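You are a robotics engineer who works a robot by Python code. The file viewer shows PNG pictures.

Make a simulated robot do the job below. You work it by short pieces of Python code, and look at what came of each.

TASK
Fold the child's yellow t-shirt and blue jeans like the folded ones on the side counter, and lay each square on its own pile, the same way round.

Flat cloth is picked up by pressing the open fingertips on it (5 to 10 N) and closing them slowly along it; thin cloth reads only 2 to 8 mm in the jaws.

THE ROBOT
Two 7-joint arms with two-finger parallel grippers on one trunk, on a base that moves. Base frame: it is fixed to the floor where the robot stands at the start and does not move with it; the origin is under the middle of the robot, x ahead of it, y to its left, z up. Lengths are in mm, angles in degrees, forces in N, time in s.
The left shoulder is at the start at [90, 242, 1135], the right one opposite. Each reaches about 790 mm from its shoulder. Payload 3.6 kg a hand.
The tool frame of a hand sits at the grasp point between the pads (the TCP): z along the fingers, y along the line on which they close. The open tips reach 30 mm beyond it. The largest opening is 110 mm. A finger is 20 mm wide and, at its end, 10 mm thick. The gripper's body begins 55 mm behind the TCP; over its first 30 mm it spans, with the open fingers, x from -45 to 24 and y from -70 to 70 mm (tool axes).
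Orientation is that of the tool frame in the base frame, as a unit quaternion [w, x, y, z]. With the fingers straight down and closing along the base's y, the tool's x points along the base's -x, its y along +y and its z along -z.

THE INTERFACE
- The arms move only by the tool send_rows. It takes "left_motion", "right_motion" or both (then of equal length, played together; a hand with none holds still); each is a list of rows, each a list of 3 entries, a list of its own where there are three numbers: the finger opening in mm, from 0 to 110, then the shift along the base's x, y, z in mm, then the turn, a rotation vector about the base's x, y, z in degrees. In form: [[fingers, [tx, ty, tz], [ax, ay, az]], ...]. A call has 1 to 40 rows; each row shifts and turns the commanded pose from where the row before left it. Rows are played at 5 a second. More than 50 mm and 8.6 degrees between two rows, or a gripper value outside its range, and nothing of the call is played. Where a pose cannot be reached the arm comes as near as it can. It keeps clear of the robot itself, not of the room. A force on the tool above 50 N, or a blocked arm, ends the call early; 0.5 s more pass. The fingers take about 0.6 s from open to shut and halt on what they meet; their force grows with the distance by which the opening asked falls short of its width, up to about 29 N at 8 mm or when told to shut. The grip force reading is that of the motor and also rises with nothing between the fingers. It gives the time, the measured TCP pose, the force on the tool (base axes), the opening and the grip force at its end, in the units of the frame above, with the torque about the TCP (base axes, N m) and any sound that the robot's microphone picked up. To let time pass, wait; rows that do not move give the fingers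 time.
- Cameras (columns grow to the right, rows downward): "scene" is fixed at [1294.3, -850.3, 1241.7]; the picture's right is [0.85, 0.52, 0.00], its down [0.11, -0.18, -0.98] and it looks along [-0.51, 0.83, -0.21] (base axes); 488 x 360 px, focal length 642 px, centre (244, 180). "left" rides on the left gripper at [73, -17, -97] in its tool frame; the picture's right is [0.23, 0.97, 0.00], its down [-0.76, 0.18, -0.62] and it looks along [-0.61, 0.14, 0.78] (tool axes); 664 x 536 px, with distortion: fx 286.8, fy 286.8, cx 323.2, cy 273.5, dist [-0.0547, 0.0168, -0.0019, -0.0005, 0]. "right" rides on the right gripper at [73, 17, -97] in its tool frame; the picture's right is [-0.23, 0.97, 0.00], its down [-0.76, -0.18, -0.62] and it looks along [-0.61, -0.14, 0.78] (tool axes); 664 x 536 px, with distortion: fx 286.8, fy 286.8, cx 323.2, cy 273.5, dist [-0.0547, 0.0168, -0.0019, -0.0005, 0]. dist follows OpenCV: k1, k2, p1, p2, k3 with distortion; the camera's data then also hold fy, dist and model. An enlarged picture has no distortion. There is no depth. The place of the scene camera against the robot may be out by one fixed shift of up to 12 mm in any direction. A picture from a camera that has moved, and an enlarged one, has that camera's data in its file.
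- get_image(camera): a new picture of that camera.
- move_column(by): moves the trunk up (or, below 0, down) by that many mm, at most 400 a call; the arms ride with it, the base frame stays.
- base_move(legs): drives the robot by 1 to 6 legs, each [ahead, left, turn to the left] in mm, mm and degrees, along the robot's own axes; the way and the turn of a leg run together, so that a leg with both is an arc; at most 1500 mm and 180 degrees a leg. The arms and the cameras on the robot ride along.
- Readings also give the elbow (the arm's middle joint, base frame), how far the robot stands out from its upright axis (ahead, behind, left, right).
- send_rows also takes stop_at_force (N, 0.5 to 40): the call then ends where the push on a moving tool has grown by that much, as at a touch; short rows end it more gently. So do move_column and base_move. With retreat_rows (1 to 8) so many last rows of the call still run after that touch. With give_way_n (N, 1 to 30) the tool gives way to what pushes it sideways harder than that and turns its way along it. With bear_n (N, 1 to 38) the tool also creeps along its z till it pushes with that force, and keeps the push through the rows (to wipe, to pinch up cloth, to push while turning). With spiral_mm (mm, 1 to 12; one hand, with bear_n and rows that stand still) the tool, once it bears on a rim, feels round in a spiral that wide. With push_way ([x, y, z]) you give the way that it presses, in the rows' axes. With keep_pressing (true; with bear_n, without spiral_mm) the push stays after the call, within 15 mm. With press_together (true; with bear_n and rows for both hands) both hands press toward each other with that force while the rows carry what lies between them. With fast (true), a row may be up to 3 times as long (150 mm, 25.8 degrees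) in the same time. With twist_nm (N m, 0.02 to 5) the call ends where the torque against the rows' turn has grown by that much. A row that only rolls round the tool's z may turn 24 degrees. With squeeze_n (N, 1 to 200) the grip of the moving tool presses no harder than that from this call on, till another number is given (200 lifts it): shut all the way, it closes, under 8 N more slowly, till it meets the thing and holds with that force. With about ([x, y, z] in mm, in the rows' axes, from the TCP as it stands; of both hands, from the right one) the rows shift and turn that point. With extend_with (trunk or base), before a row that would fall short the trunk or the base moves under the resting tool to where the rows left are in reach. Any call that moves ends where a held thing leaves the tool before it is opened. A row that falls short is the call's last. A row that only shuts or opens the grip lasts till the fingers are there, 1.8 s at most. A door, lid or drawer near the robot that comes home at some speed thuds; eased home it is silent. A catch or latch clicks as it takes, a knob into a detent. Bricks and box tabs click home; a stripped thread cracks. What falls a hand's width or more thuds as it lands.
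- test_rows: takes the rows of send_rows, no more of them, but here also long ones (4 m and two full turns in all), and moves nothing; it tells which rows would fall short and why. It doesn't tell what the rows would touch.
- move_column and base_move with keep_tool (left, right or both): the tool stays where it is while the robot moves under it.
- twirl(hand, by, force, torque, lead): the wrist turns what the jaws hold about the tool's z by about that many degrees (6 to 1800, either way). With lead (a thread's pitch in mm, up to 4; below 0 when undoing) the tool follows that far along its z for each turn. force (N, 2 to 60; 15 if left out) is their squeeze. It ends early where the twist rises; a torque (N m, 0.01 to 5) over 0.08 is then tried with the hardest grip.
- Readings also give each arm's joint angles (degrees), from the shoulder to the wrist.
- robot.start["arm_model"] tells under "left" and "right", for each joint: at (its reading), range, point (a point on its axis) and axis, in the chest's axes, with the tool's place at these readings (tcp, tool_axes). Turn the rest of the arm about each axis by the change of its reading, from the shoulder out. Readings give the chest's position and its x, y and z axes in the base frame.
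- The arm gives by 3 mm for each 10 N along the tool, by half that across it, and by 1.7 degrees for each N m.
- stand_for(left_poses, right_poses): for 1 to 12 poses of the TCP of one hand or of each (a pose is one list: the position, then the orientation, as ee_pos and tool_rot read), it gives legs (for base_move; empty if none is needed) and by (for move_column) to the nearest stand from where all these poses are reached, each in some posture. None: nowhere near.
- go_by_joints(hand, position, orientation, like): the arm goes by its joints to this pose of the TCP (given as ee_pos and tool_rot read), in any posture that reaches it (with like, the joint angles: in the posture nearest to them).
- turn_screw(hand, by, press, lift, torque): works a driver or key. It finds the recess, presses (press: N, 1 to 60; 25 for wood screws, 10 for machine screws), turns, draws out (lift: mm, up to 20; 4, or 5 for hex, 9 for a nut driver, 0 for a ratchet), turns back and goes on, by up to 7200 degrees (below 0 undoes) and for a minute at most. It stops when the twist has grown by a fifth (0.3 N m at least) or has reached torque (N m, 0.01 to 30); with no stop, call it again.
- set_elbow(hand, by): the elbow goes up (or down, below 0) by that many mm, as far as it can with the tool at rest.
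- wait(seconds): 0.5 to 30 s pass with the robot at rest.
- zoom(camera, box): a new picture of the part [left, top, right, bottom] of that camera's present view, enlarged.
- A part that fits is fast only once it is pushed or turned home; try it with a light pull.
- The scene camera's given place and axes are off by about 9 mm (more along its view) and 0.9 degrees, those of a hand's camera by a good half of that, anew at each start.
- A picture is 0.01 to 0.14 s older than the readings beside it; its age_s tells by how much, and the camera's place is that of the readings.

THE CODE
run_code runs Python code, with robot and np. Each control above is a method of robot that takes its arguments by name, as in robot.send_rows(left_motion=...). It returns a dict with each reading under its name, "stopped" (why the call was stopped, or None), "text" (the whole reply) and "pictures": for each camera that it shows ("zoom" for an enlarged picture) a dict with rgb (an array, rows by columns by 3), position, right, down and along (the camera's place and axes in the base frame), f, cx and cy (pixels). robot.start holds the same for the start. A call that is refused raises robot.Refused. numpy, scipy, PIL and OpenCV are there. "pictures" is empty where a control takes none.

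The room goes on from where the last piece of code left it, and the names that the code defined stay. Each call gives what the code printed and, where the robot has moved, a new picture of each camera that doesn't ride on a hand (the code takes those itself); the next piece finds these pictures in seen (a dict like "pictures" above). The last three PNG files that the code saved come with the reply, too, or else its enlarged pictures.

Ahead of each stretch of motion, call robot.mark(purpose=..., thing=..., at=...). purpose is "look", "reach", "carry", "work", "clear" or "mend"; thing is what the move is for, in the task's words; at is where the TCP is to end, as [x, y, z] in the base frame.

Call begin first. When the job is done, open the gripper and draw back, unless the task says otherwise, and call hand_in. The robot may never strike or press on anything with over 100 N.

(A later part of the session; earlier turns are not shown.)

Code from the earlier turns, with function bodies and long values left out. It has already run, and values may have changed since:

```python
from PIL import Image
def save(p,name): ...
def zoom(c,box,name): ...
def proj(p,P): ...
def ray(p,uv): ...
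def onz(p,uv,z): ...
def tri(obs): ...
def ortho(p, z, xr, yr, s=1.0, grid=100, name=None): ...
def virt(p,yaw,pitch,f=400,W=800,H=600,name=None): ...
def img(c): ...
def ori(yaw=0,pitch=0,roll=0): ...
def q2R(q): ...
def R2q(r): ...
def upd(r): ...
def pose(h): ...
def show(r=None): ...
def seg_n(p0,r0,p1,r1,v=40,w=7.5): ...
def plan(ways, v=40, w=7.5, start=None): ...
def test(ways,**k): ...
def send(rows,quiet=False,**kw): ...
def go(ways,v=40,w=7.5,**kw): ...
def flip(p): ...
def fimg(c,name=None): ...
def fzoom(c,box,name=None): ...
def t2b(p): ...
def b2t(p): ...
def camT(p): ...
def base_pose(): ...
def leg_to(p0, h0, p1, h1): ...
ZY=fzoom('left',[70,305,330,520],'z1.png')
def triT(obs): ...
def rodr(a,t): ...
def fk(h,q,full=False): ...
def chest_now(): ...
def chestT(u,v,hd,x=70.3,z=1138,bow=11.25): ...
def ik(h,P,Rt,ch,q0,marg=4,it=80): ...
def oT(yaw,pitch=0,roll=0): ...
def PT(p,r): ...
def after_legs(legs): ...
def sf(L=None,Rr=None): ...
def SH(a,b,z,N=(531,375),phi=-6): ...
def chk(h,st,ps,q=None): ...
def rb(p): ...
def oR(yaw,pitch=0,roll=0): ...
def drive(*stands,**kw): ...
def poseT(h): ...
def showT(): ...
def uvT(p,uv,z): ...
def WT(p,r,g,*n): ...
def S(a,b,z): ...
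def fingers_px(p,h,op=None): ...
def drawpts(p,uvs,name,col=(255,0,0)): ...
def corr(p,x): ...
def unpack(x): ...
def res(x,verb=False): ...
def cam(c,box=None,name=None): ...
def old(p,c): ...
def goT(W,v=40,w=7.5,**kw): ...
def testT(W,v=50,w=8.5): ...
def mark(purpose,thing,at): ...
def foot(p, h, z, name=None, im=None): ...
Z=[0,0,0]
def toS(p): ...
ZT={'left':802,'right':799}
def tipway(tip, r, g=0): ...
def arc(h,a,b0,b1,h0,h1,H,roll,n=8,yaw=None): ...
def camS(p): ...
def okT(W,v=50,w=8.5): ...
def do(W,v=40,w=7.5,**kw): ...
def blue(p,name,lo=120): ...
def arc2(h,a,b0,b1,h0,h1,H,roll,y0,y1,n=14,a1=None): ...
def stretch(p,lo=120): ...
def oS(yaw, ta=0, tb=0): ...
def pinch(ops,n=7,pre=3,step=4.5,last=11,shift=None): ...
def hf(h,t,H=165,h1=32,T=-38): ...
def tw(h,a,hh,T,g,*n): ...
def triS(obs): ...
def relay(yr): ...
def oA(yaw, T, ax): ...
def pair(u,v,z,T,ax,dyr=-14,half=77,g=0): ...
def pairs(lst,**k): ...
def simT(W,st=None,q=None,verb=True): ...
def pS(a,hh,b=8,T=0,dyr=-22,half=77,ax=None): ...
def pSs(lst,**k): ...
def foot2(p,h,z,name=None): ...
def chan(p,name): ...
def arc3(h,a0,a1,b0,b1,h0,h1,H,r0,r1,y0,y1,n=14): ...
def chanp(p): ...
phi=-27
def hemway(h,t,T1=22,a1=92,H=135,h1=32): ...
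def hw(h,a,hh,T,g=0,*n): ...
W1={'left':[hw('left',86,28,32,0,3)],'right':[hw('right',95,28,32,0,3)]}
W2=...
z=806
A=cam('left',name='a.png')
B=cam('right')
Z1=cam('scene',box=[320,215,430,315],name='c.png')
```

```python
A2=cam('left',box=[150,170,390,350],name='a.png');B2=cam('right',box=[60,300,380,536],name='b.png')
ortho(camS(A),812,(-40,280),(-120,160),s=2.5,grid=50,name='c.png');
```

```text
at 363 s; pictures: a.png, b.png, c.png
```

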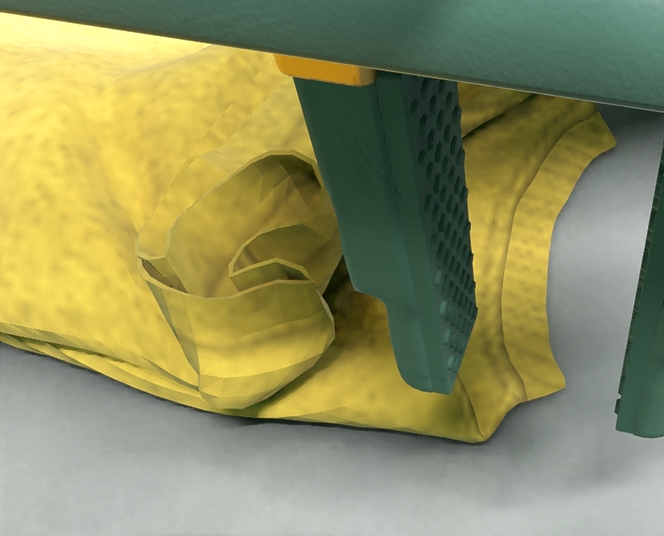

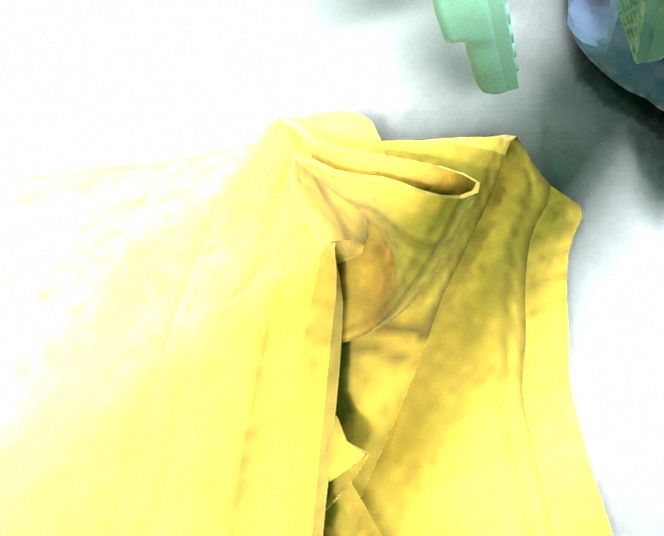

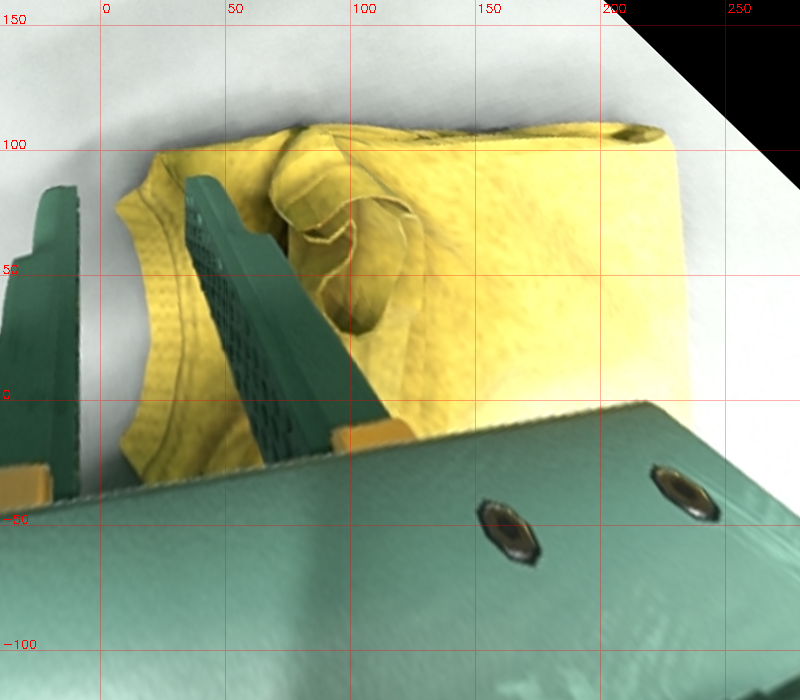

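```python
Aa,Ba,Za=A2,B2,Z1
W={'left':[tipway(S(95,85,ZT['left']+85),oS(phi-90,0,0),50)],'right':[tipway(S(95,-68,ZT['right']+85),oS(phi-90,0,0),50)]}
mark('reach',"yellow t-shirt",W['left'][0][0])
do(W)
A=cam('left',name='a.png');B=cam('right',name='b.png');A2=cam('left',box=[210,170,450,350],name='c.png')
```

```text
t 363.8 stopped None
left [561.2 356.8 917.2] z [-0.  0. -1.] yaw -117.1 F [-0.1  0.  -0.1] op 50.4 gf 0.1 J [  81    3  -64   72  112 -134  -82] elb [ 297.  259. 1043.]
right [492.5 220.  913.5] z [ 0.  0. -1.] yaw -116.7 F [ 0.1 -0.2 -0.4] op 50.0 gf 0.0 J [  91    8  -86  105 -139  117   69] elb [ 772.  150. 1083.]
base [ 425. -171.] 75.7 trunk [-254.0, 509.0] chest [ 444. -105. 1141.] out [650.0, 300.0, 310.0, 310.0]
at 364 s; pictures: scene, a.png, b.png, c.png
```

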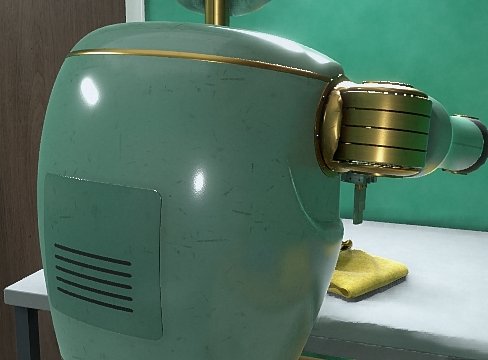

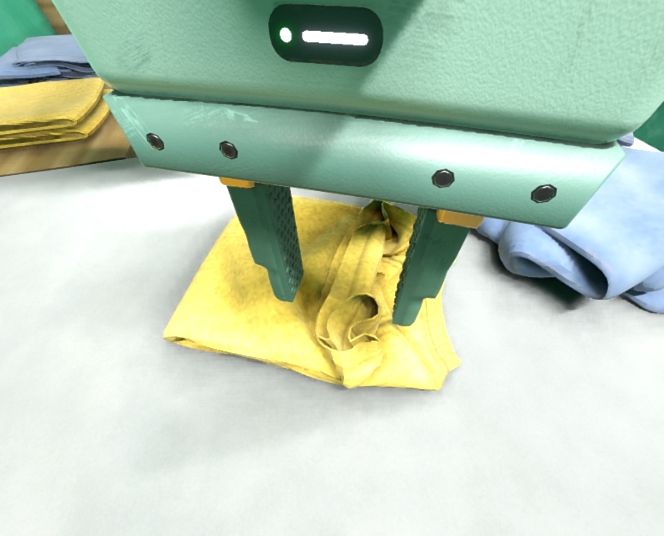

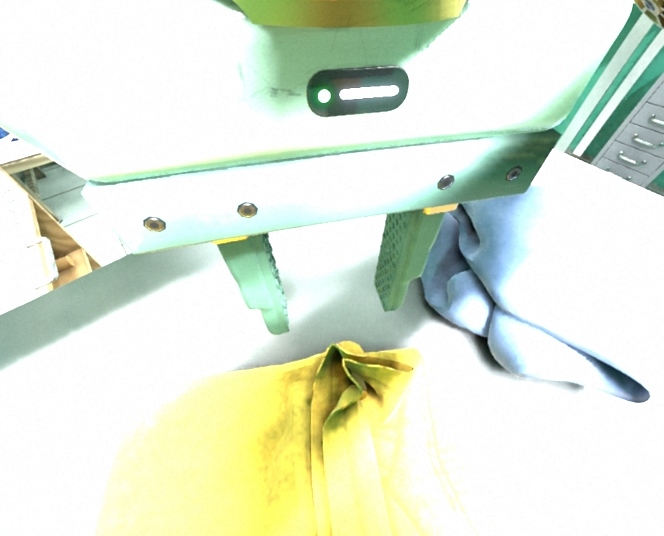

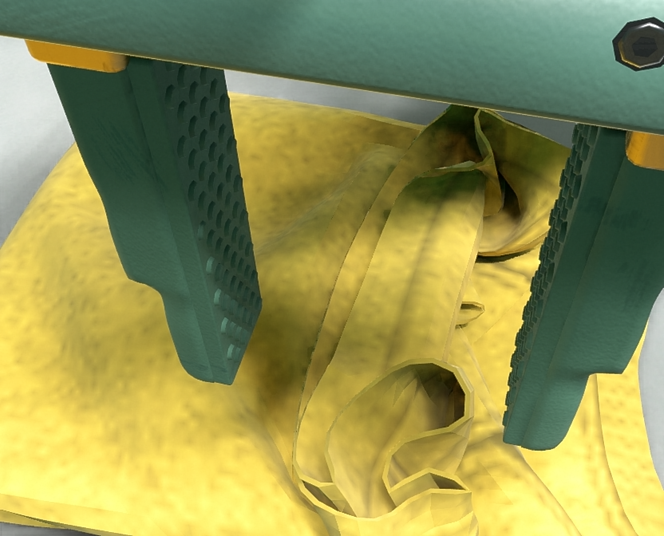

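```python
showT()
A3=cam('left',box=[280,270,420,400],name='a.png');B3=cam('right',box=[270,320,440,460],name='b.png')
Z1=cam('scene',box=[330,225,390,275],name='c.png')
print(camS(A3)['position'],camS(B3)['position'])
```

```text
t 363.8 stopped None
left [561.2 356.8 917.2] z [-0.  0. -1.] yaw -117.1 F [-0.1  0.  -0.1] op 50.4 gf 0.1 J [  81    3  -64   72  112 -134  -82] elb [ 297.  259. 1043.]
right [492.5 220.  913.5] z [ 0.  0. -1.] yaw -116.7 F [ 0.1 -0.2 -0.4] op 50.0 gf 0.0 J [  91    8  -86  105 -139  117   69] elb [ 772.  150. 1083.]
base [ 425. -171.] 75.7 trunk [-254.0, 509.0] chest [ 444. -105. 1141.] out [650.0, 300.0, 310.0, 310.0]
[  81.02877416  161.4651781  1015.47358354] [ 108.50498994    8.18385884 1018.37608015]
at 364 s; pictures: a.png, b.png, c.png
```

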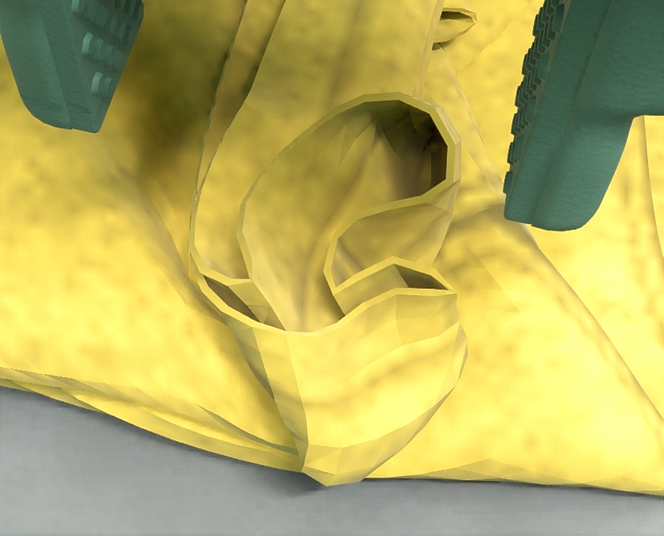

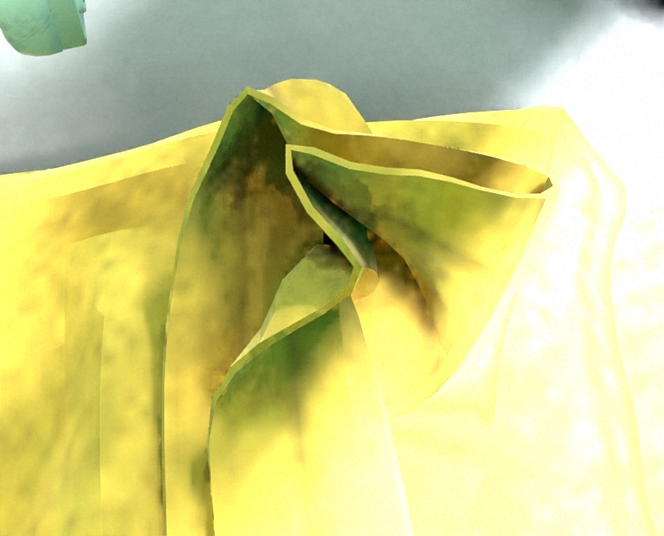

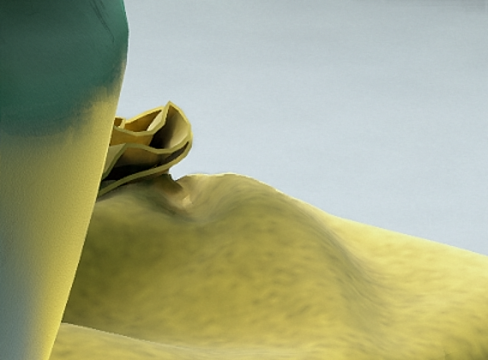

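```python
print('L +a ext',triS([(Aa,(138,260)),(A3,(197,272))]))
print('L seam tip',triS([(Aa,(318,281)),(A3,(456,292))]))
print('L inner',triS([(Aa,(231,272)),(A3,(328,275))]))
print('L loop far',triS([(Aa,(290,152)),(A3,(400,97))]))
print('L base',triS([(Aa,(215,410)),(A3,(328,484))]))
print('R corner',triS([(Ba,(280,121)),(B3,(248,90))]))
print('R inner',triS([(Ba,(298,159)),(B3,(289,148))]))
print('R tip',triS([(Ba,(478,187)),(B3,(551,186))]))
print('R sh',triS([(Ba,(514,137)),(B3,(563,108))]))
print('R neck',triS([(Ba,(581,208)),(B3,(626,190))]))
print('R kink',triS([(Ba,(362,250)),(B3,(357,272))]))
ortho(camS(A),822,(-20,260),(-120,140),s=2.5,grid=50,name='a.png');ortho(camS(B),822,(-20,260),(-120,140),s=2.5,grid=50,name='b.png');
```

```text
L +a ext (array([111.3,  89. ]), np.float64(835.2), [0.1, 0.1])
L seam tip (array([69.8, 83.4]), np.float64(837.8), [0.5, 0.5])
L inner (array([90.6, 84.5]), np.float64(834.3), [0.2, 0.2])
L loop far (array([84.5, 60.1]), np.float64(853.4), [0.0, 0.0])
L base (array([ 84.3, 112. ]), np.float64(818.4), [0.2, 0.2])
R corner (array([ 97.7, -66.6]), np.float64(834.6), [0.5, 0.5])
R inner (array([ 92.8, -55.4]), np.float64(834.0), [0.2, 0.2])
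R tip (array([ 47.7, -42. ]), np.float64(824.4), [0.1, 0.1])
R sh (array([ 33.6, -61. ]), np.float64(805.9), [0.1, 0.1])
R neck (array([  6.2, -51.4]), np.float64(750.1), [4.8, 4.8])
R kink (array([ 82.4, -39.4]), np.float64(799.2), [1.9, 1.9])
at 364 s; pictures: a.png, b.png
```

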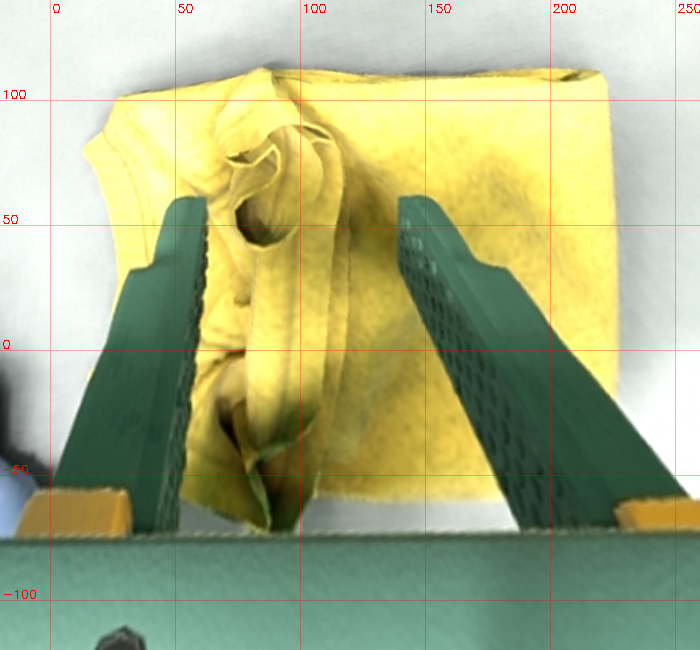

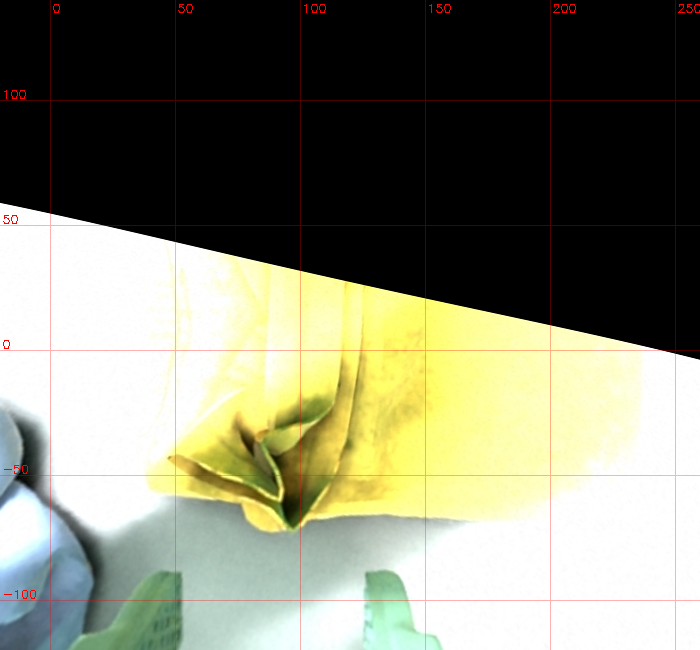

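```python
def tw(h,a,b,hh,T=0,g=0,*n,tb=0,dy=0): return tipway(S(a,b,ZT[h]+hh),oS(phi-90+dy,T,tb),g)+n
W={'left':[tw('left',93,94,50,0,64,2),tw('left',93,94,21,0,64,2),tw('left',93,94,21,0,30,2),tw('left',93,94,22,0,0,2)],
   'right':[tw('right',95,-66,50,0,54,2),tw('right',95,-66,22,0,54,2),tw('right',95,-66,22,0,26,2),tw('right',95,-66,23,0,0,2)]}
mark('reach',"yellow t-shirt",W['left'][-1][0])
do(W)
send({h:[[0,Z,Z]] for h in W},quiet=True);showT()
A=cam('left',name='a.png');B=cam('right',name='b.png')
```

```text
t 376.7 stopped None
left [563.2 365.2 853.5] z [ 0.   -0.01 -1.  ] yaw -116.6 F [0.4 0.2 0.4] op 7.7 gf 6.7 J [  73    1  -61   66   98 -127  -93] elb [ 305.  240. 1004.]
right [493.1 222.6 853. ] z [ 0. -0. -1.] yaw -117.1 F [ 0.1 -0.1 -0.1] op 3.5 gf 4.2 J [  84    8  -90  101 -143  111   70] elb [ 770.  141. 1047.]
base [ 425. -171.] 75.7 trunk [-254.0, 509.0] chest [ 444. -105. 1141.] out [660.0, 300.0, 310.0, 310.0]
t 377.0 stopped None
left [563.2 365.2 853.5] z [ 0.   -0.01 -1.  ] yaw -116.6 F [0.3 0.2 0.2] op 7.7 gf 6.5 J [  73    1  -61   66   98 -127  -93] elb [ 305.  240. 1004.]
right [493.1 222.7 853.1] z [ 0. -0. -1.] yaw -117.1 F [0. 0. 0.] op 3.5 gf 4.6 J [  84    8  -90  101 -143  111   70] elb [ 770.  141. 1048.]
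base [ 425. -171.] 75.7 trunk [-254.0, 509.0] chest [ 444. -105. 1141.] out [660.0, 300.0, 310.0, 310.0]
at 377 s; pictures: scene, a.png, b.png
```

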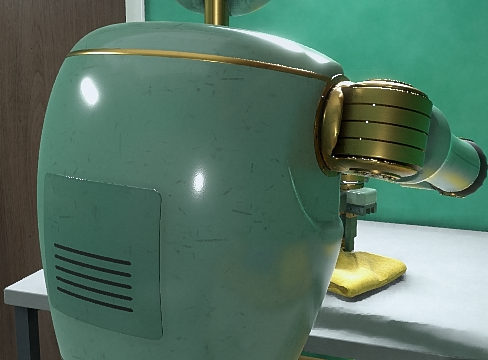

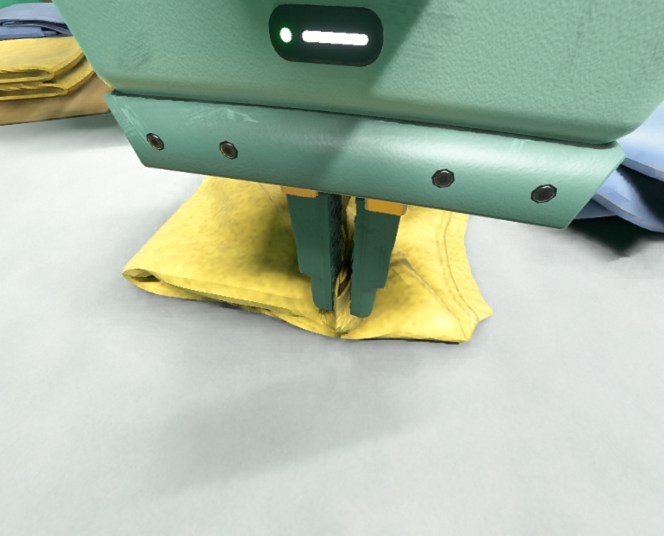

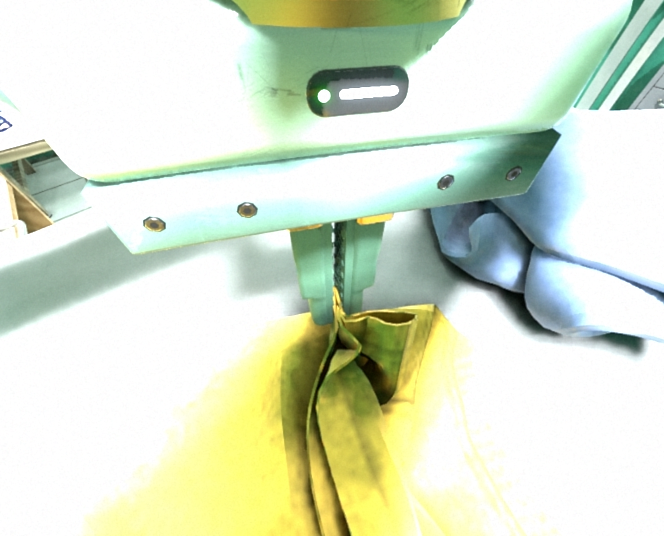

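```python
W={'left':[tw('left',80,97,32,10,0,2),tw('left',62,100,28,22,0,2),tw('left',52,101,20,28,0,2)],
   'right':[tw('right',82,-68,32,8,0,2),tw('right',64,-70,28,16,0,2),tw('right',54,-70,20,22,0,2)]}
mark('work',"yellow t-shirt",W['left'][-1][0])
do(W)
A=cam('left',name='a.png');B=cam('right',name='b.png');Z1=cam('scene',box=[320,215,430,315],name='c.png')
```

```text
t 379.0 stopped None
left [517.7 396.9 848.7] z [ 0.42 -0.21 -0.88] yaw -117.2 F [-0.2 -0.5  0.9] op 7.7 gf 6.4 J [  64   12  -43   68  104 -113 -118] elb [236. 235. 968.]
right [444.5 242.1 847.4] z [ 0.33 -0.17 -0.93] yaw -117.4 F [ 0.7  0.8 -0.2] op 3.5 gf 4.4 J [  92  -17 -102   68 -135  124   56] elb [ 640.  160. 1086.]
base [ 425. -171.] 75.7 trunk [-254.0, 509.0] chest [ 444. -105. 1141.] out [690.0, 300.0, 360.0, 310.0]
at 379 s; pictures: scene, a.png, b.png, c.png
```

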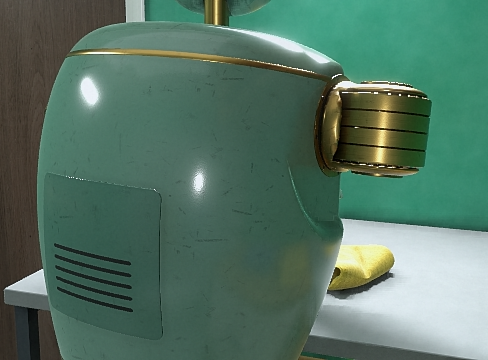

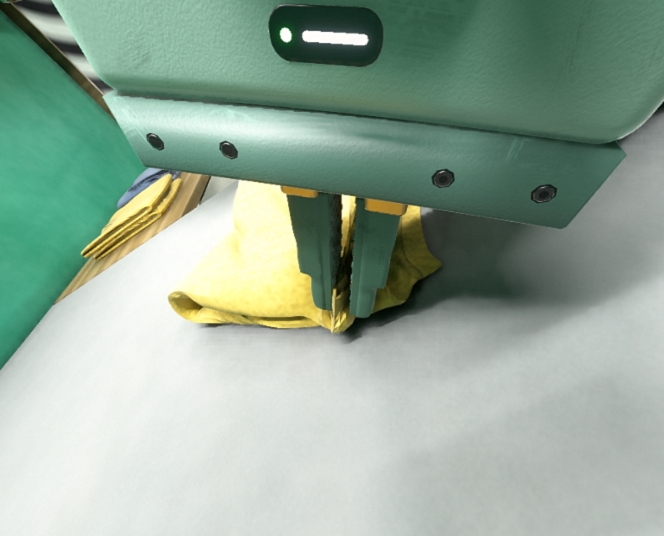

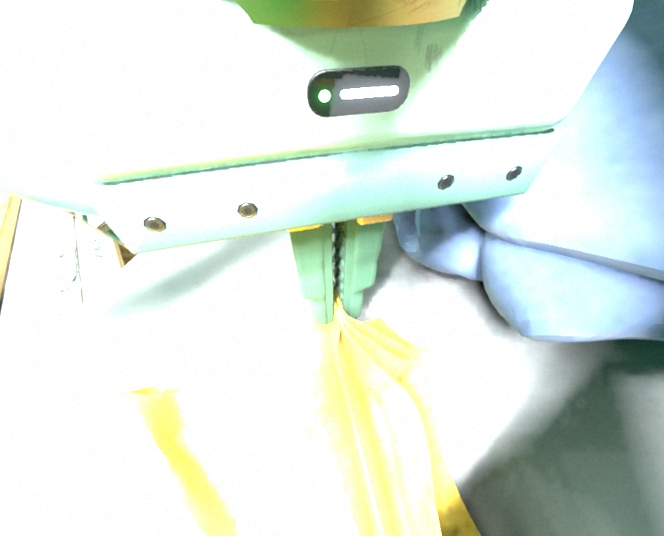

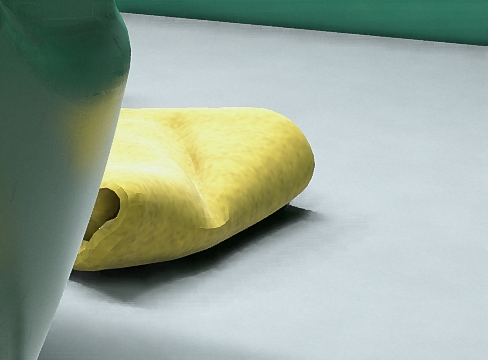

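```python
A3=cam('left',box=[150,170,470,370],name='a.png');B3=cam('right',box=[100,280,500,536]);chan(B3,'b.png')
ortho(camS(A),810,(-40,260),(-120,160),s=2.5,grid=50,name='c.png');
print(triS([(A,(168,298)),(Z1,(313,160))]))
print('neckL',toS(onz(A,np.array([442,264.]),806)))
```

```text
(array([210.7,  95. ]), np.float64(828.7), [1.8, 1.8])
neckL [ 6.8 74.7]
at 383 s; pictures: a.png, b.png, c.png
```

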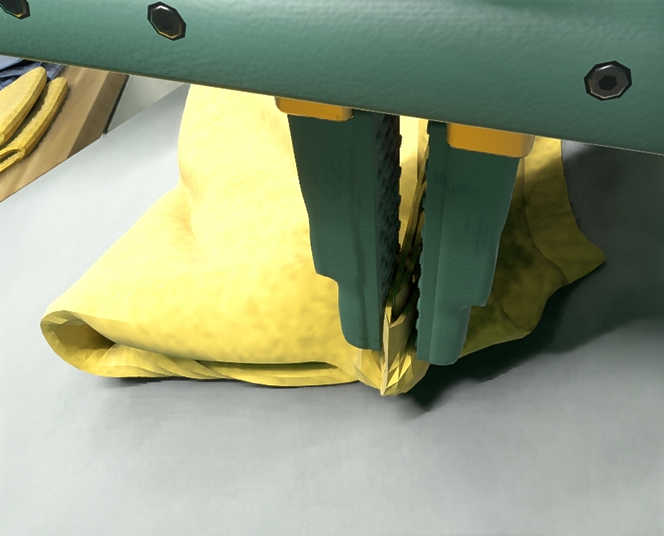

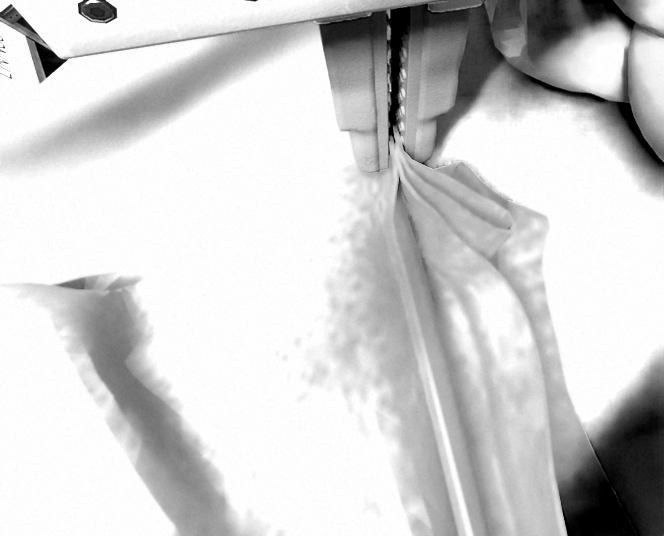

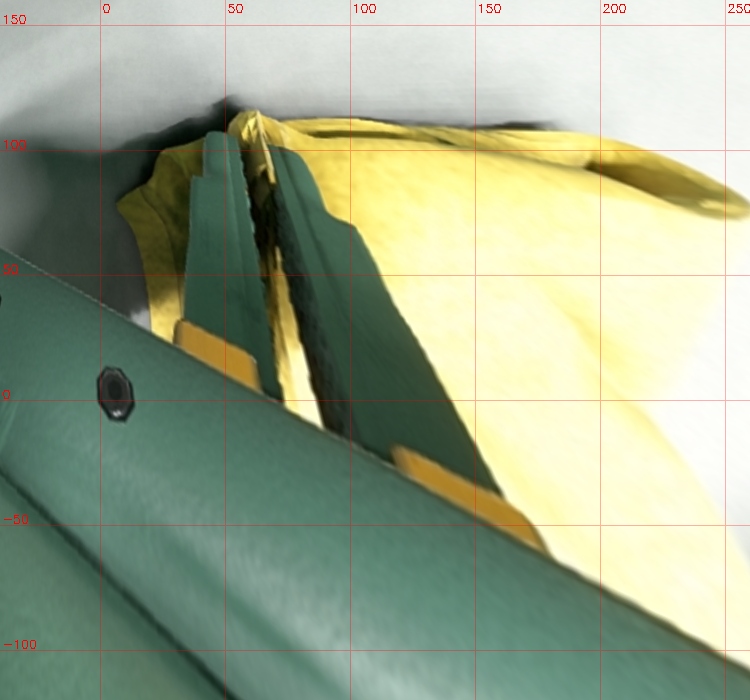

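```python
W={'left':[tw('left',76,100,17,40,0,4)],'right':[tw('right',78,-70,17,36,0,4)]}
mark('mend',"yellow t-shirt",W['left'][-1][0])
do(W)
A=cam('left',name='a.png');B=cam('right');chan(B,'b.png');Z1=cam('scene',box=[320,215,430,315],name='c.png')
```

```text
t 385.0 stopped None
left [533.5 388.2 842.1] z [ 0.57 -0.3  -0.76] yaw -116.9 F [-1.3  0.3  1.2] op 7.3 gf 6.4 J [  67   16  -55   65  116  -95 -130] elb [216. 245. 981.]
right [459.5 234.  839.7] z [ 0.52 -0.27 -0.81] yaw -116.7 F [-0.   0.4  0.2] op 3.5 gf 4.4 J [  90  -23 -108   57 -143  141   40] elb [ 604.  151. 1077.]
base [ 425. -171.] 75.7 trunk [-254.0, 509.0] chest [ 444. -105. 1141.] out [690.0, 300.0, 380.0, 310.0]
at 385 s; pictures: scene, a.png, b.png, c.png
```

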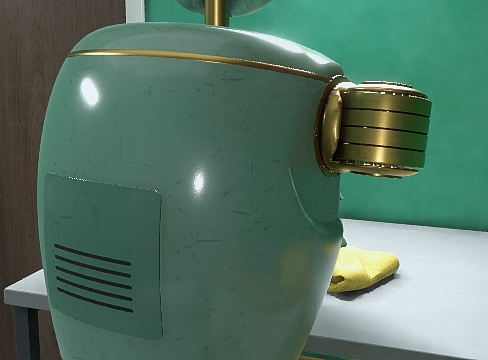

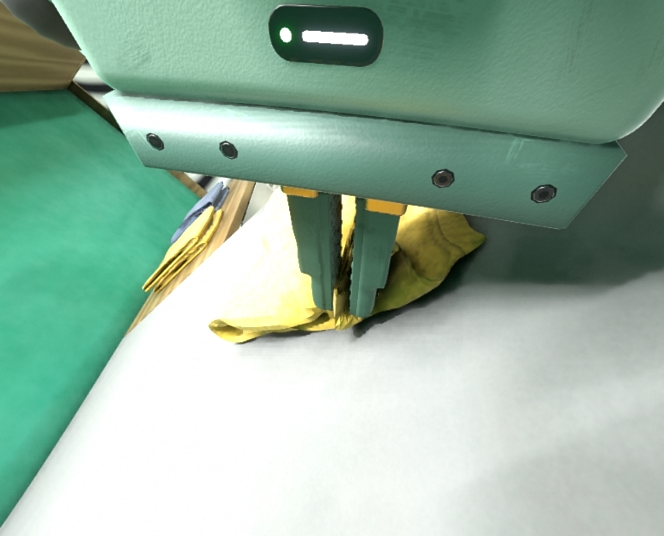

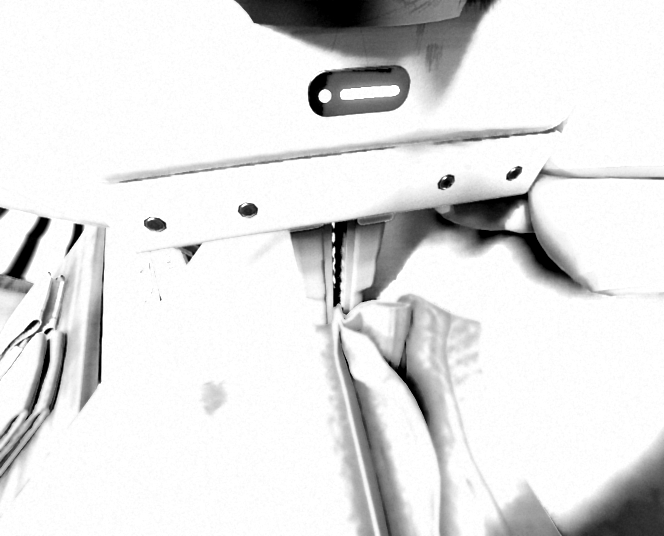

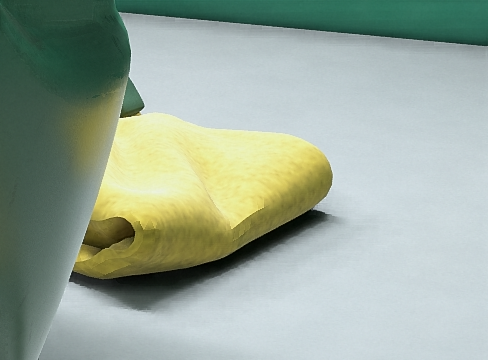

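```python
W={'left':[tw('left',74,100,18,38,22,2),tw('left',50,100,42,25,22,2),tw('left',55,85,85,10,15,2),tw('left',85,40,105,0,0,3)],
   'right':[tw('right',76,-70,18,34,22,2),tw('right',56,-70,44,20,22,2),tw('right',80,-85,90,8,30,2),tw('right',190,-140,110,0,42,3)]}
mark('clear',"yellow t-shirt",W['left'][-1][0])
do(W)
A=cam('left',name='a.png');B=cam('right',name='b.png');A2=cam('left',box=[140,170,500,440],name='c.png');Z1=cam('scene',box=[320,215,430,315])
```

```text
t 388.4 stopped None
left [532.1 320.6 936.3] z [-0.  0. -1.] yaw -117.0 F [ 0.1  0.1 -0.1] op 0.0 gf 22.6 J [  93   13  -81   88  122 -120  -78] elb [ 246.  281. 1097.]
right [544.7 113.2 939.2] z [-0. -0. -1.] yaw -116.9 F [-0.1  0.  -0.2] op 42.3 gf 0.1 J [  87   19  -80  133 -143  130   78] elb [ 827.  123. 1067.]
base [ 425. -171.] 75.7 trunk [-254.0, 509.0] chest [ 444. -105. 1141.] out [600.0, 300.0, 350.0, 380.0]
at 388 s; pictures: scene, a.png, b.png, c.png
```

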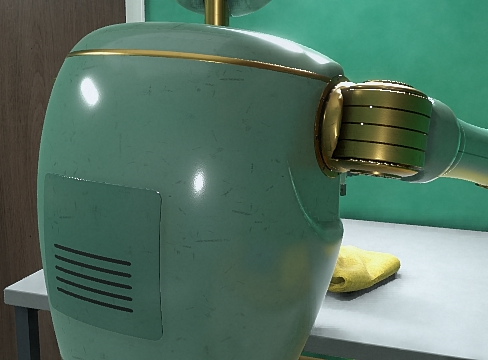

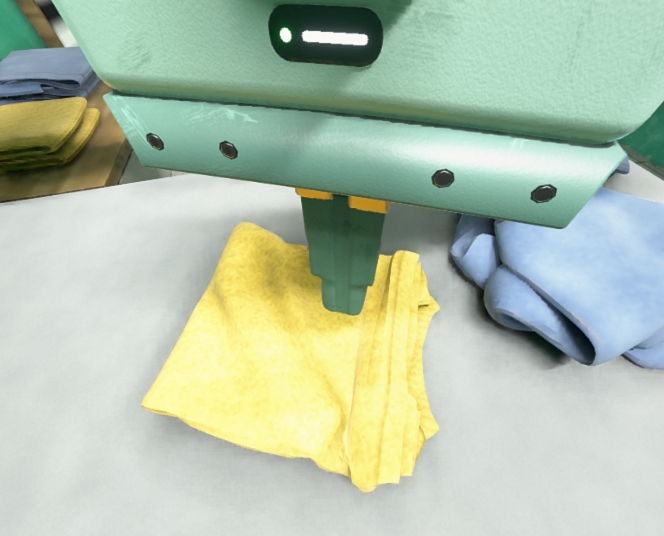

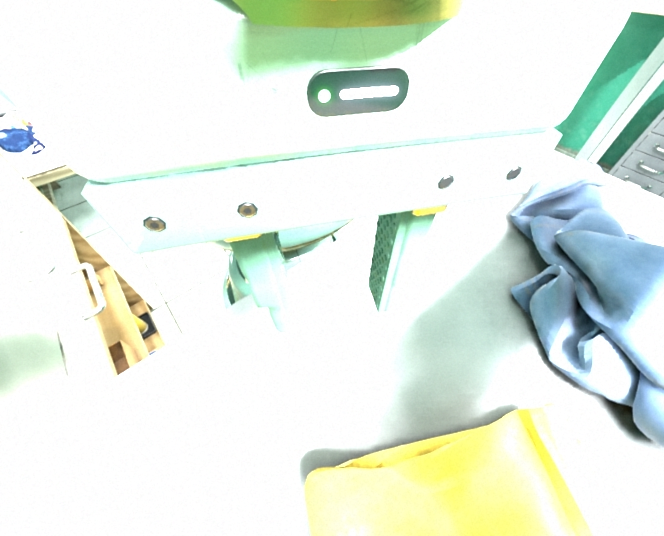

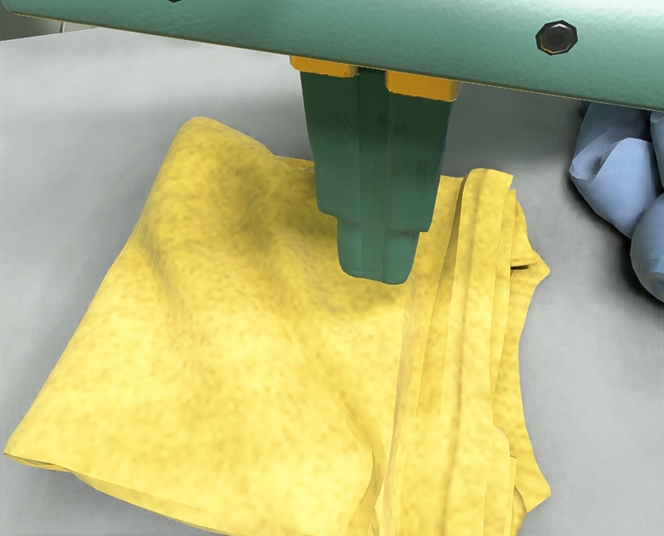

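```python
ortho(camS(A),812,(-30,270),(-120,150),s=2.5,grid=50,name='a.png');
A3=cam('left',box=[280,330,480,510],name='b.png');Z1=cam('scene',box=[320,215,430,315],name='c.png')
print('apexL',triS([(A,(142,404)),(Z1,(334,182))]))
print('apexR',triS([(A,(244,222)),(B,(310,472))]))
for z in (806,815,825): print(z,toS(onz(B,np.array([306,485.]),z)),toS(onz(B,np.array([525,408.]),z)),toS(onz(Z1,np.array([140,240.]),z)))
```

```text
apexL (array([215.9, 107.1]), np.float64(813.4), [0.4, 0.4])
apexR (array([220.6, -75.5]), np.float64(817.1), [1.8, 1.8])
806 [226.7 -68.5] [ 56.1 -76.6] [181.4 -21.1]
815 [225.8 -68.3] [ 61.7 -76.1] [195.3 -40.1]
825 [224.9 -68.1] [ 67.9 -75.5] [210.8 -61.3]
at 388 s; pictures: a.png, b.png, c.png
```

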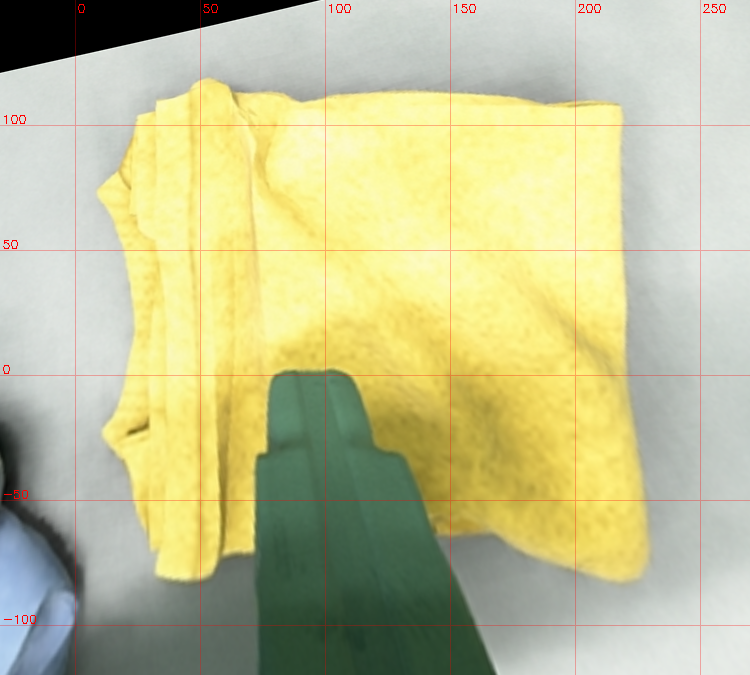

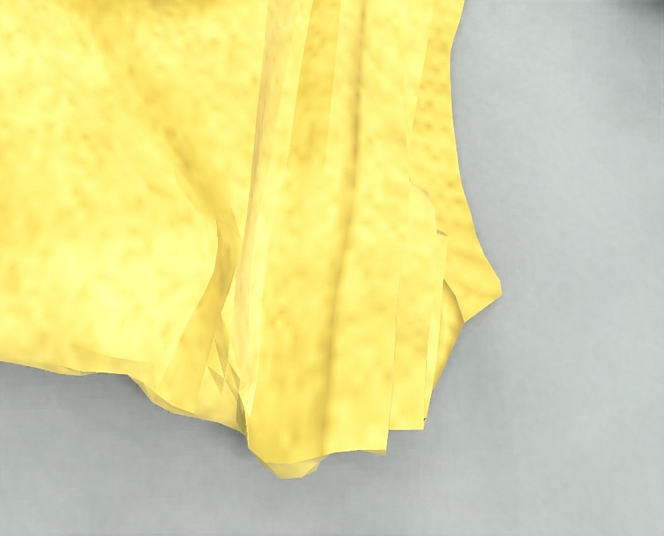

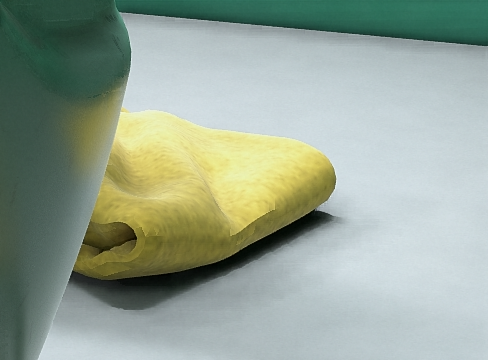

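```python
B3=cam('right',box=[470,380,610,500]);chan(B3,'a.png');A4=cam('left',box=[350,230,460,330],name='b.png');A5=cam('left',box=[310,410,430,510],name='c.png')
```

```text
at 388 s; pictures: a.png, b.png, c.png
```

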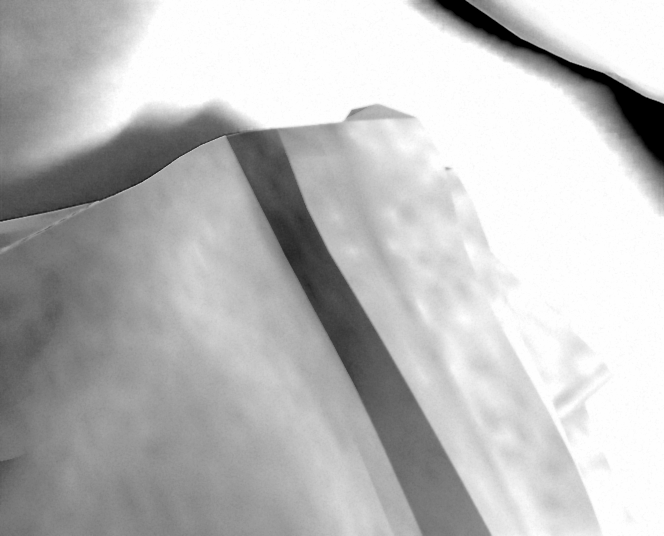

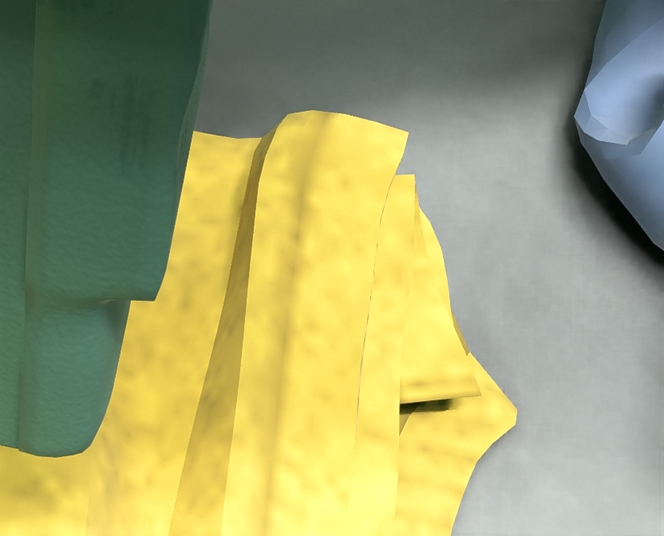

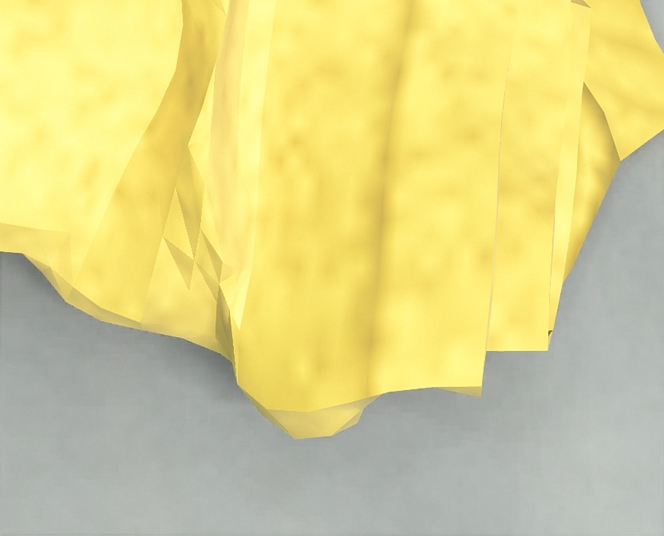

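```python
print(robot.start['arm_model']['left'].keys() if isinstance(robot.start['arm_model']['left'],dict) else robot.start['arm_model']['left'])
G={'left':[tw('left',250,100,70,-35),tw('left',200,100,8,-50),tw('left',150,100,120,-25),tw('left',120,100,250,0)],
   'right':[tw('right',250,-60,70,-35),tw('right',200,-60,8,-50),tw('right',150,-60,120,-25),tw('right',120,-60,250,0)]}
for st in [(425,-171,75.7),(470,-165,60),(490,-165,45),(500,-165,35)]:
    print(st); q=simT(G,st)
def pl(u,z,T,g=0,*n,vc=-148,ax=3.5):
    nn=np.array([-np.sin(np.radians(ax)),np.cos(np.radians(ax)),0]);c=np.array([u,vc+(u-970)*np.tan(np.radians(ax)),z],float)
    return {'left':tipway(c+80*nn+[0,0,3],oA(ax-90,T,ax),g)+n,'right':tipway(c-80*nn,oA(ax-90,T,ax),g)+n}
def seq(*ws): return {h:[w[h] for w in ws] for h in ws[0]}
PL=seq(pl(900,1080,0),pl(1070,1060,10),pl(1020,960,30),pl(940,880,45),pl(885,845,55),pl(820,870,55))
for st in [(500,-165,15),(510,-165,5),(500,-165,25)]:
    print(st); simT(PL,st,q)
Image.fromarray(ZY['rgb']).save('a.png')
```

```text
dict_keys(['at', 'range', 'point', 'axis', 'slides', 'tcp', 'tool_axes'])
(425, -171, 75.7)
left [721. 292. 897.] err 117.7 [  87.  -19.  -80.   52.  102. -140.  -66.] elb [ 408.  218. 1102.]
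left [682. 312. 829.] err 120.1 [  75.  -19.  -80.   49.   94. -156.  -61.] elb [ 404.  204. 1039.]
left [628. 339. 949.] err 10.0 [ 100.  -19.  -90.   47.  124. -137.  -78.] elb [ 409.  220. 1127.]
left [ 590.  359. 1082.] err 0.2 [ 110.   -3.  -75.   57.  140. -137.  -80.] elb [ 331.  260. 1188.]
right [649. 149. 894.] err 0.1 [  51.   60.  -54.  139. -129.   77.   59.] elb [ 963.  -88. 1009.]
right [609. 169. 826.] err 0.1 [  35.   54.  -55.  128. -127.   52.   54.] elb [ 936. -109.  956.]
right [556. 197. 946.] err 0.1 [  74.   32.  -65.  129. -141.  106.   68.] elb [ 882.   66. 1017.]
right [ 518.  216. 1079.] err 0.0 [ 109.   10.  -73.  103. -128.  134.   59.] elb [ 786.  147. 1184.]
(470, -165, 60)
left [721. 292. 897.] err 0.1 [ 100.  -13. -108.   54.  140. -138.  -58.] elb [ 537.  244. 1120.]
left [682. 312. 829.] err 0.0 [  90.  -17. -118.   44.  137. -144.  -59.] elb [ 547.  220. 1067.]
left [628. 339. 949.] err 0.3 [ 108.   15. -101.   86.  138. -132.  -58.] elb [ 414.  326. 1164.]
left [ 590.  359. 1082.] err 0.1 [ 115.   34.  -85.   93.  149. -128.  -69.] elb [ 310.  339. 1204.]
right [649. 149. 894.] err 0.1 [  61.   31.  -66.  127. -139.   90.   55.] elb [954. -82. 963.]
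right [609. 169. 826.] err 0.1 [  44.   28.  -64.  117. -136.   67.   47.] elb [ 913. -123.  900.]
right [556. 197. 946.] err 0.2 [  77.    5.  -72.  113. -144.  107.   63.] elb [ 870.   41. 1015.]
right [ 518.  216. 1079.] err 0.0 [ 111.  -16.  -74.   82. -130.  131.   49.] elb [ 770.   96. 1194.]
(490, -165, 45)
left [721. 292. 897.] err 0.0 [ 105.   16. -111.   87.  143. -133.  -44.] elb [ 559.  328. 1147.]
left [682. 312. 829.] err 0.3 [  98.   11. -122.   79.  142. -137.  -42.] elb [ 575.  314. 1104.]
left [628. 339. 949.] err 0.0 [ 112.   42. -107.  109.  140. -130.  -49.] elb [ 425.  377. 1175.]
left [ 590.  359. 1082.] err 0.1 [ 124.   62.  -92.  113.  153. -129.  -64.] elb [ 310.  367. 1201.]
right [649. 149. 894.] err 0.1 [  66.   10.  -73.  112. -138.   92.   47.] elb [ 927. -108.  961.]
right [609. 169. 826.] err 0.0 [  49.    8.  -71.  103. -135.   73.   37.] elb [ 879. -144.  894.]
right [556. 197. 946.] err 0.0 [  78.  -14.  -76.   96. -142.  104.   53.] elb [ 846.   -5. 1026.]
right [ 518.  216. 1079.] err 65.6 [129. -19. -86.  81. -93.  91.  63.] elb [ 795.  -19. 1304.]
(500, -165, 35)
left [721. 292. 897.] err 0.2 [ 107.   33. -113.  102.  142. -132.  -37.] elb [ 576.  363. 1153.]
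left [682. 312. 829.] err 0.2 [ 100.   28. -123.   95.  141. -135.  -34.] elb [ 596.  352. 1112.]
left [628. 339. 949.] err 0.0 [ 116.   60. -111.  122.  140. -132.  -44.] elb [ 430.  395. 1171.]
left [ 590.  359. 1082.] err 0.2 [ 137.   80. -101.  122.  160. -137.  -57.] elb [ 317.  371. 1177.]
right [649. 149. 894.] err 0.2 [  68.   -2.  -76.  102. -136.   92.   40.] elb [ 904. -129.  968.]
right [609. 169. 826.] err 0.0 [  51.   -3.  -75.   93. -132.   75.   30.] elb [ 854. -158.  901.]
right [556. 197. 946.] err 26.7 [ 101.  -19.  -94.   91. -106.   69.   66.] elb [ 867.  -45. 1080.]
right [ 518.  216. 1079.] err 115.5 [144. -19. -92.  86. -72.  66.  65.] elb [ 832.  -70. 1294.]
(500, -165, 15)
left [ 895.  -72. 1113.] err 0.0 [ 141.   10. -103.   98.  158.  -98.    9.] elb [ 754.  179. 1328.]
left [1060.  -62. 1093.] err 0.0 [ 127.   -3. -104.   61.  144. -100.  -10.] elb [ 807.  123. 1265.]
left [1000.  -66.  989.] err 0.0 [ 129.    6. -116.  104.  100.  -70.   20.] elb [ 795.  169. 1270.]
left [914. -71. 904.] err 0.0 [ 125.   -4. -128.  127.   69.  -85.   71.] elb [ 816.  121. 1244.]
left [856. -75. 865.] err 0.0 [ 118.  -19. -136.  132.   71. -112.  104.] elb [ 828.   49. 1197.]
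left [791. -79. 890.] err 7.8 [ 108.  -19. -128.  140.   96. -144.  123.] elb [ 833.   47. 1152.]
right [ 905. -232. 1110.] err 0.0 [ 148.   44. -110.  123.  -86.  103.  -38.] elb [ 867. -519. 1307.]
right [1070. -222. 1090.] err 0.0 [ 140.   37. -117.   97.  -99.   96.  -54.] elb [ 901. -479. 1289.]
right [1010. -226.  986.] err 0.2 [ 136.   41. -125.  131. -133.   82.  -10.] elb [ 907. -498. 1263.]
right [ 924. -231.  901.] err 35.2 [ 129.    8. -143.  140. -160.   93.   37.] elb [ 931. -325. 1260.]
right [ 865. -235.  862.] err 45.7 [ 119.  -19. -143.  140. -160.  117.   53.] elb [ 891. -188. 1200.]
right [ 800. -239.  887.] err 67.6 [ 111.  -19. -133.  140. -160.  135.   42.] elb [ 895. -184. 1165.]
(510, -165, 5)
left [ 895.  -72. 1113.] err 0.2 [ 144.   23. -105.  110.  157.  -97.   17.] elb [ 794.  198. 1330.]
left [1060.  -62. 1093.] err 0.1 [ 130.   15. -106.   81.  141.  -99.    1.] elb [ 845.  161. 1278.]
left [1000.  -66.  989.] err 0.0 [ 129.   20. -116.  117.   98.  -79.   32.] elb [ 843.  188. 1265.]
left [914. -71. 904.] err 0.0 [ 122.    5. -129.  137.   73.  -99.   82.] elb [ 874.  115. 1231.]
left [856. -75. 865.] err 0.0 [ 114.  -15. -139.  140.   82. -126.  121.] elb [ 879.   11. 1181.]
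left [791. -79. 890.] err 28.5 [ 104.  -19. -129.  140.  120. -160.  147.] elb [ 876.  -14. 1132.]
right [ 905. -232. 1110.] err 0.1 [ 145.   31. -106.  116.  -84.   99.  -42.] elb [ 842. -514. 1323.]
right [1070. -222. 1090.] err 0.1 [ 136.   22. -114.   88.  -94.   93.  -58.] elb [ 880. -466. 1296.]
right [1010. -226.  986.] err 0.0 [ 134.   26. -122.  123. -127.   75.  -10.] elb [ 883. -490. 1278.]
right [ 924. -231.  901.] err 7.4 [ 136.   -5. -143.  140. -160.   81.   47.] elb [ 881. -330. 1293.]
right [ 865. -235.  862.] err 38.4 [ 128.  -19. -143.  140. -160.   97.   54.] elb [ 878. -257. 1243.]
right [ 800. -239.  887.] err 60.2 [ 117.  -19. -128.  140. -160.  125.   36.] elb [ 890. -251. 1195.]
(500, -165, 25)
left [ 895.  -72. 1113.] err 0.2 [ 139.   -2. -101.   86.  160.  -99.    1.] elb [ 721.  158. 1323.]
left [1060.  -62. 1093.] err 5.4 [ 120.  -19.  -90.   42.  135. -110.  -14.] elb [ 779.   89. 1226.]
left [1000.  -66.  989.] err 0.1 [ 117.   -3. -102.   93.   98.  -82.   13.] elb [ 770.  178. 1211.]
left [914. -71. 904.] err 0.1 [ 113.   -5. -117.  118.   68.  -90.   55.] elb [ 778.  170. 1185.]
left [856. -75. 865.] err 0.1 [ 106.  -13. -128.  126.   62. -113.   83.] elb [ 789.  133. 1143.]
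left [791. -79. 890.] err 0.0 [ 107.  -18. -125.  137.   80. -134.  102.] elb [ 792.  106. 1145.]
right [ 905. -232. 1110.] err 0.0 [ 154.   58. -112.  132.  -91.  111.  -36.] elb [ 901. -521. 1277.]
right [1070. -222. 1090.] err 0.0 [ 145.   53. -120.  108. -106.  103.  -53.] elb [ 926. -492. 1268.]
right [1010. -226.  986.] err 1.2 [ 138.   58. -127.  140. -140.   93.  -14.] elb [ 933. -508. 1232.]
right [ 924. -231.  901.] err 67.3 [ 123.   15. -143.  140. -160.  107.   33.] elb [ 975. -281. 1227.]
right [ 865. -235.  862.] err 66.1 [ 110.  -14. -143.  140. -160.  131.   52.] elb [ 913. -134. 1156.]
right [ 800. -239.  887.] err 79.0 [ 102.  -19. -143.  140. -160.  140.   55.] elb [ 896. -117. 1116.]
at 388 s; pictures: a.png
```

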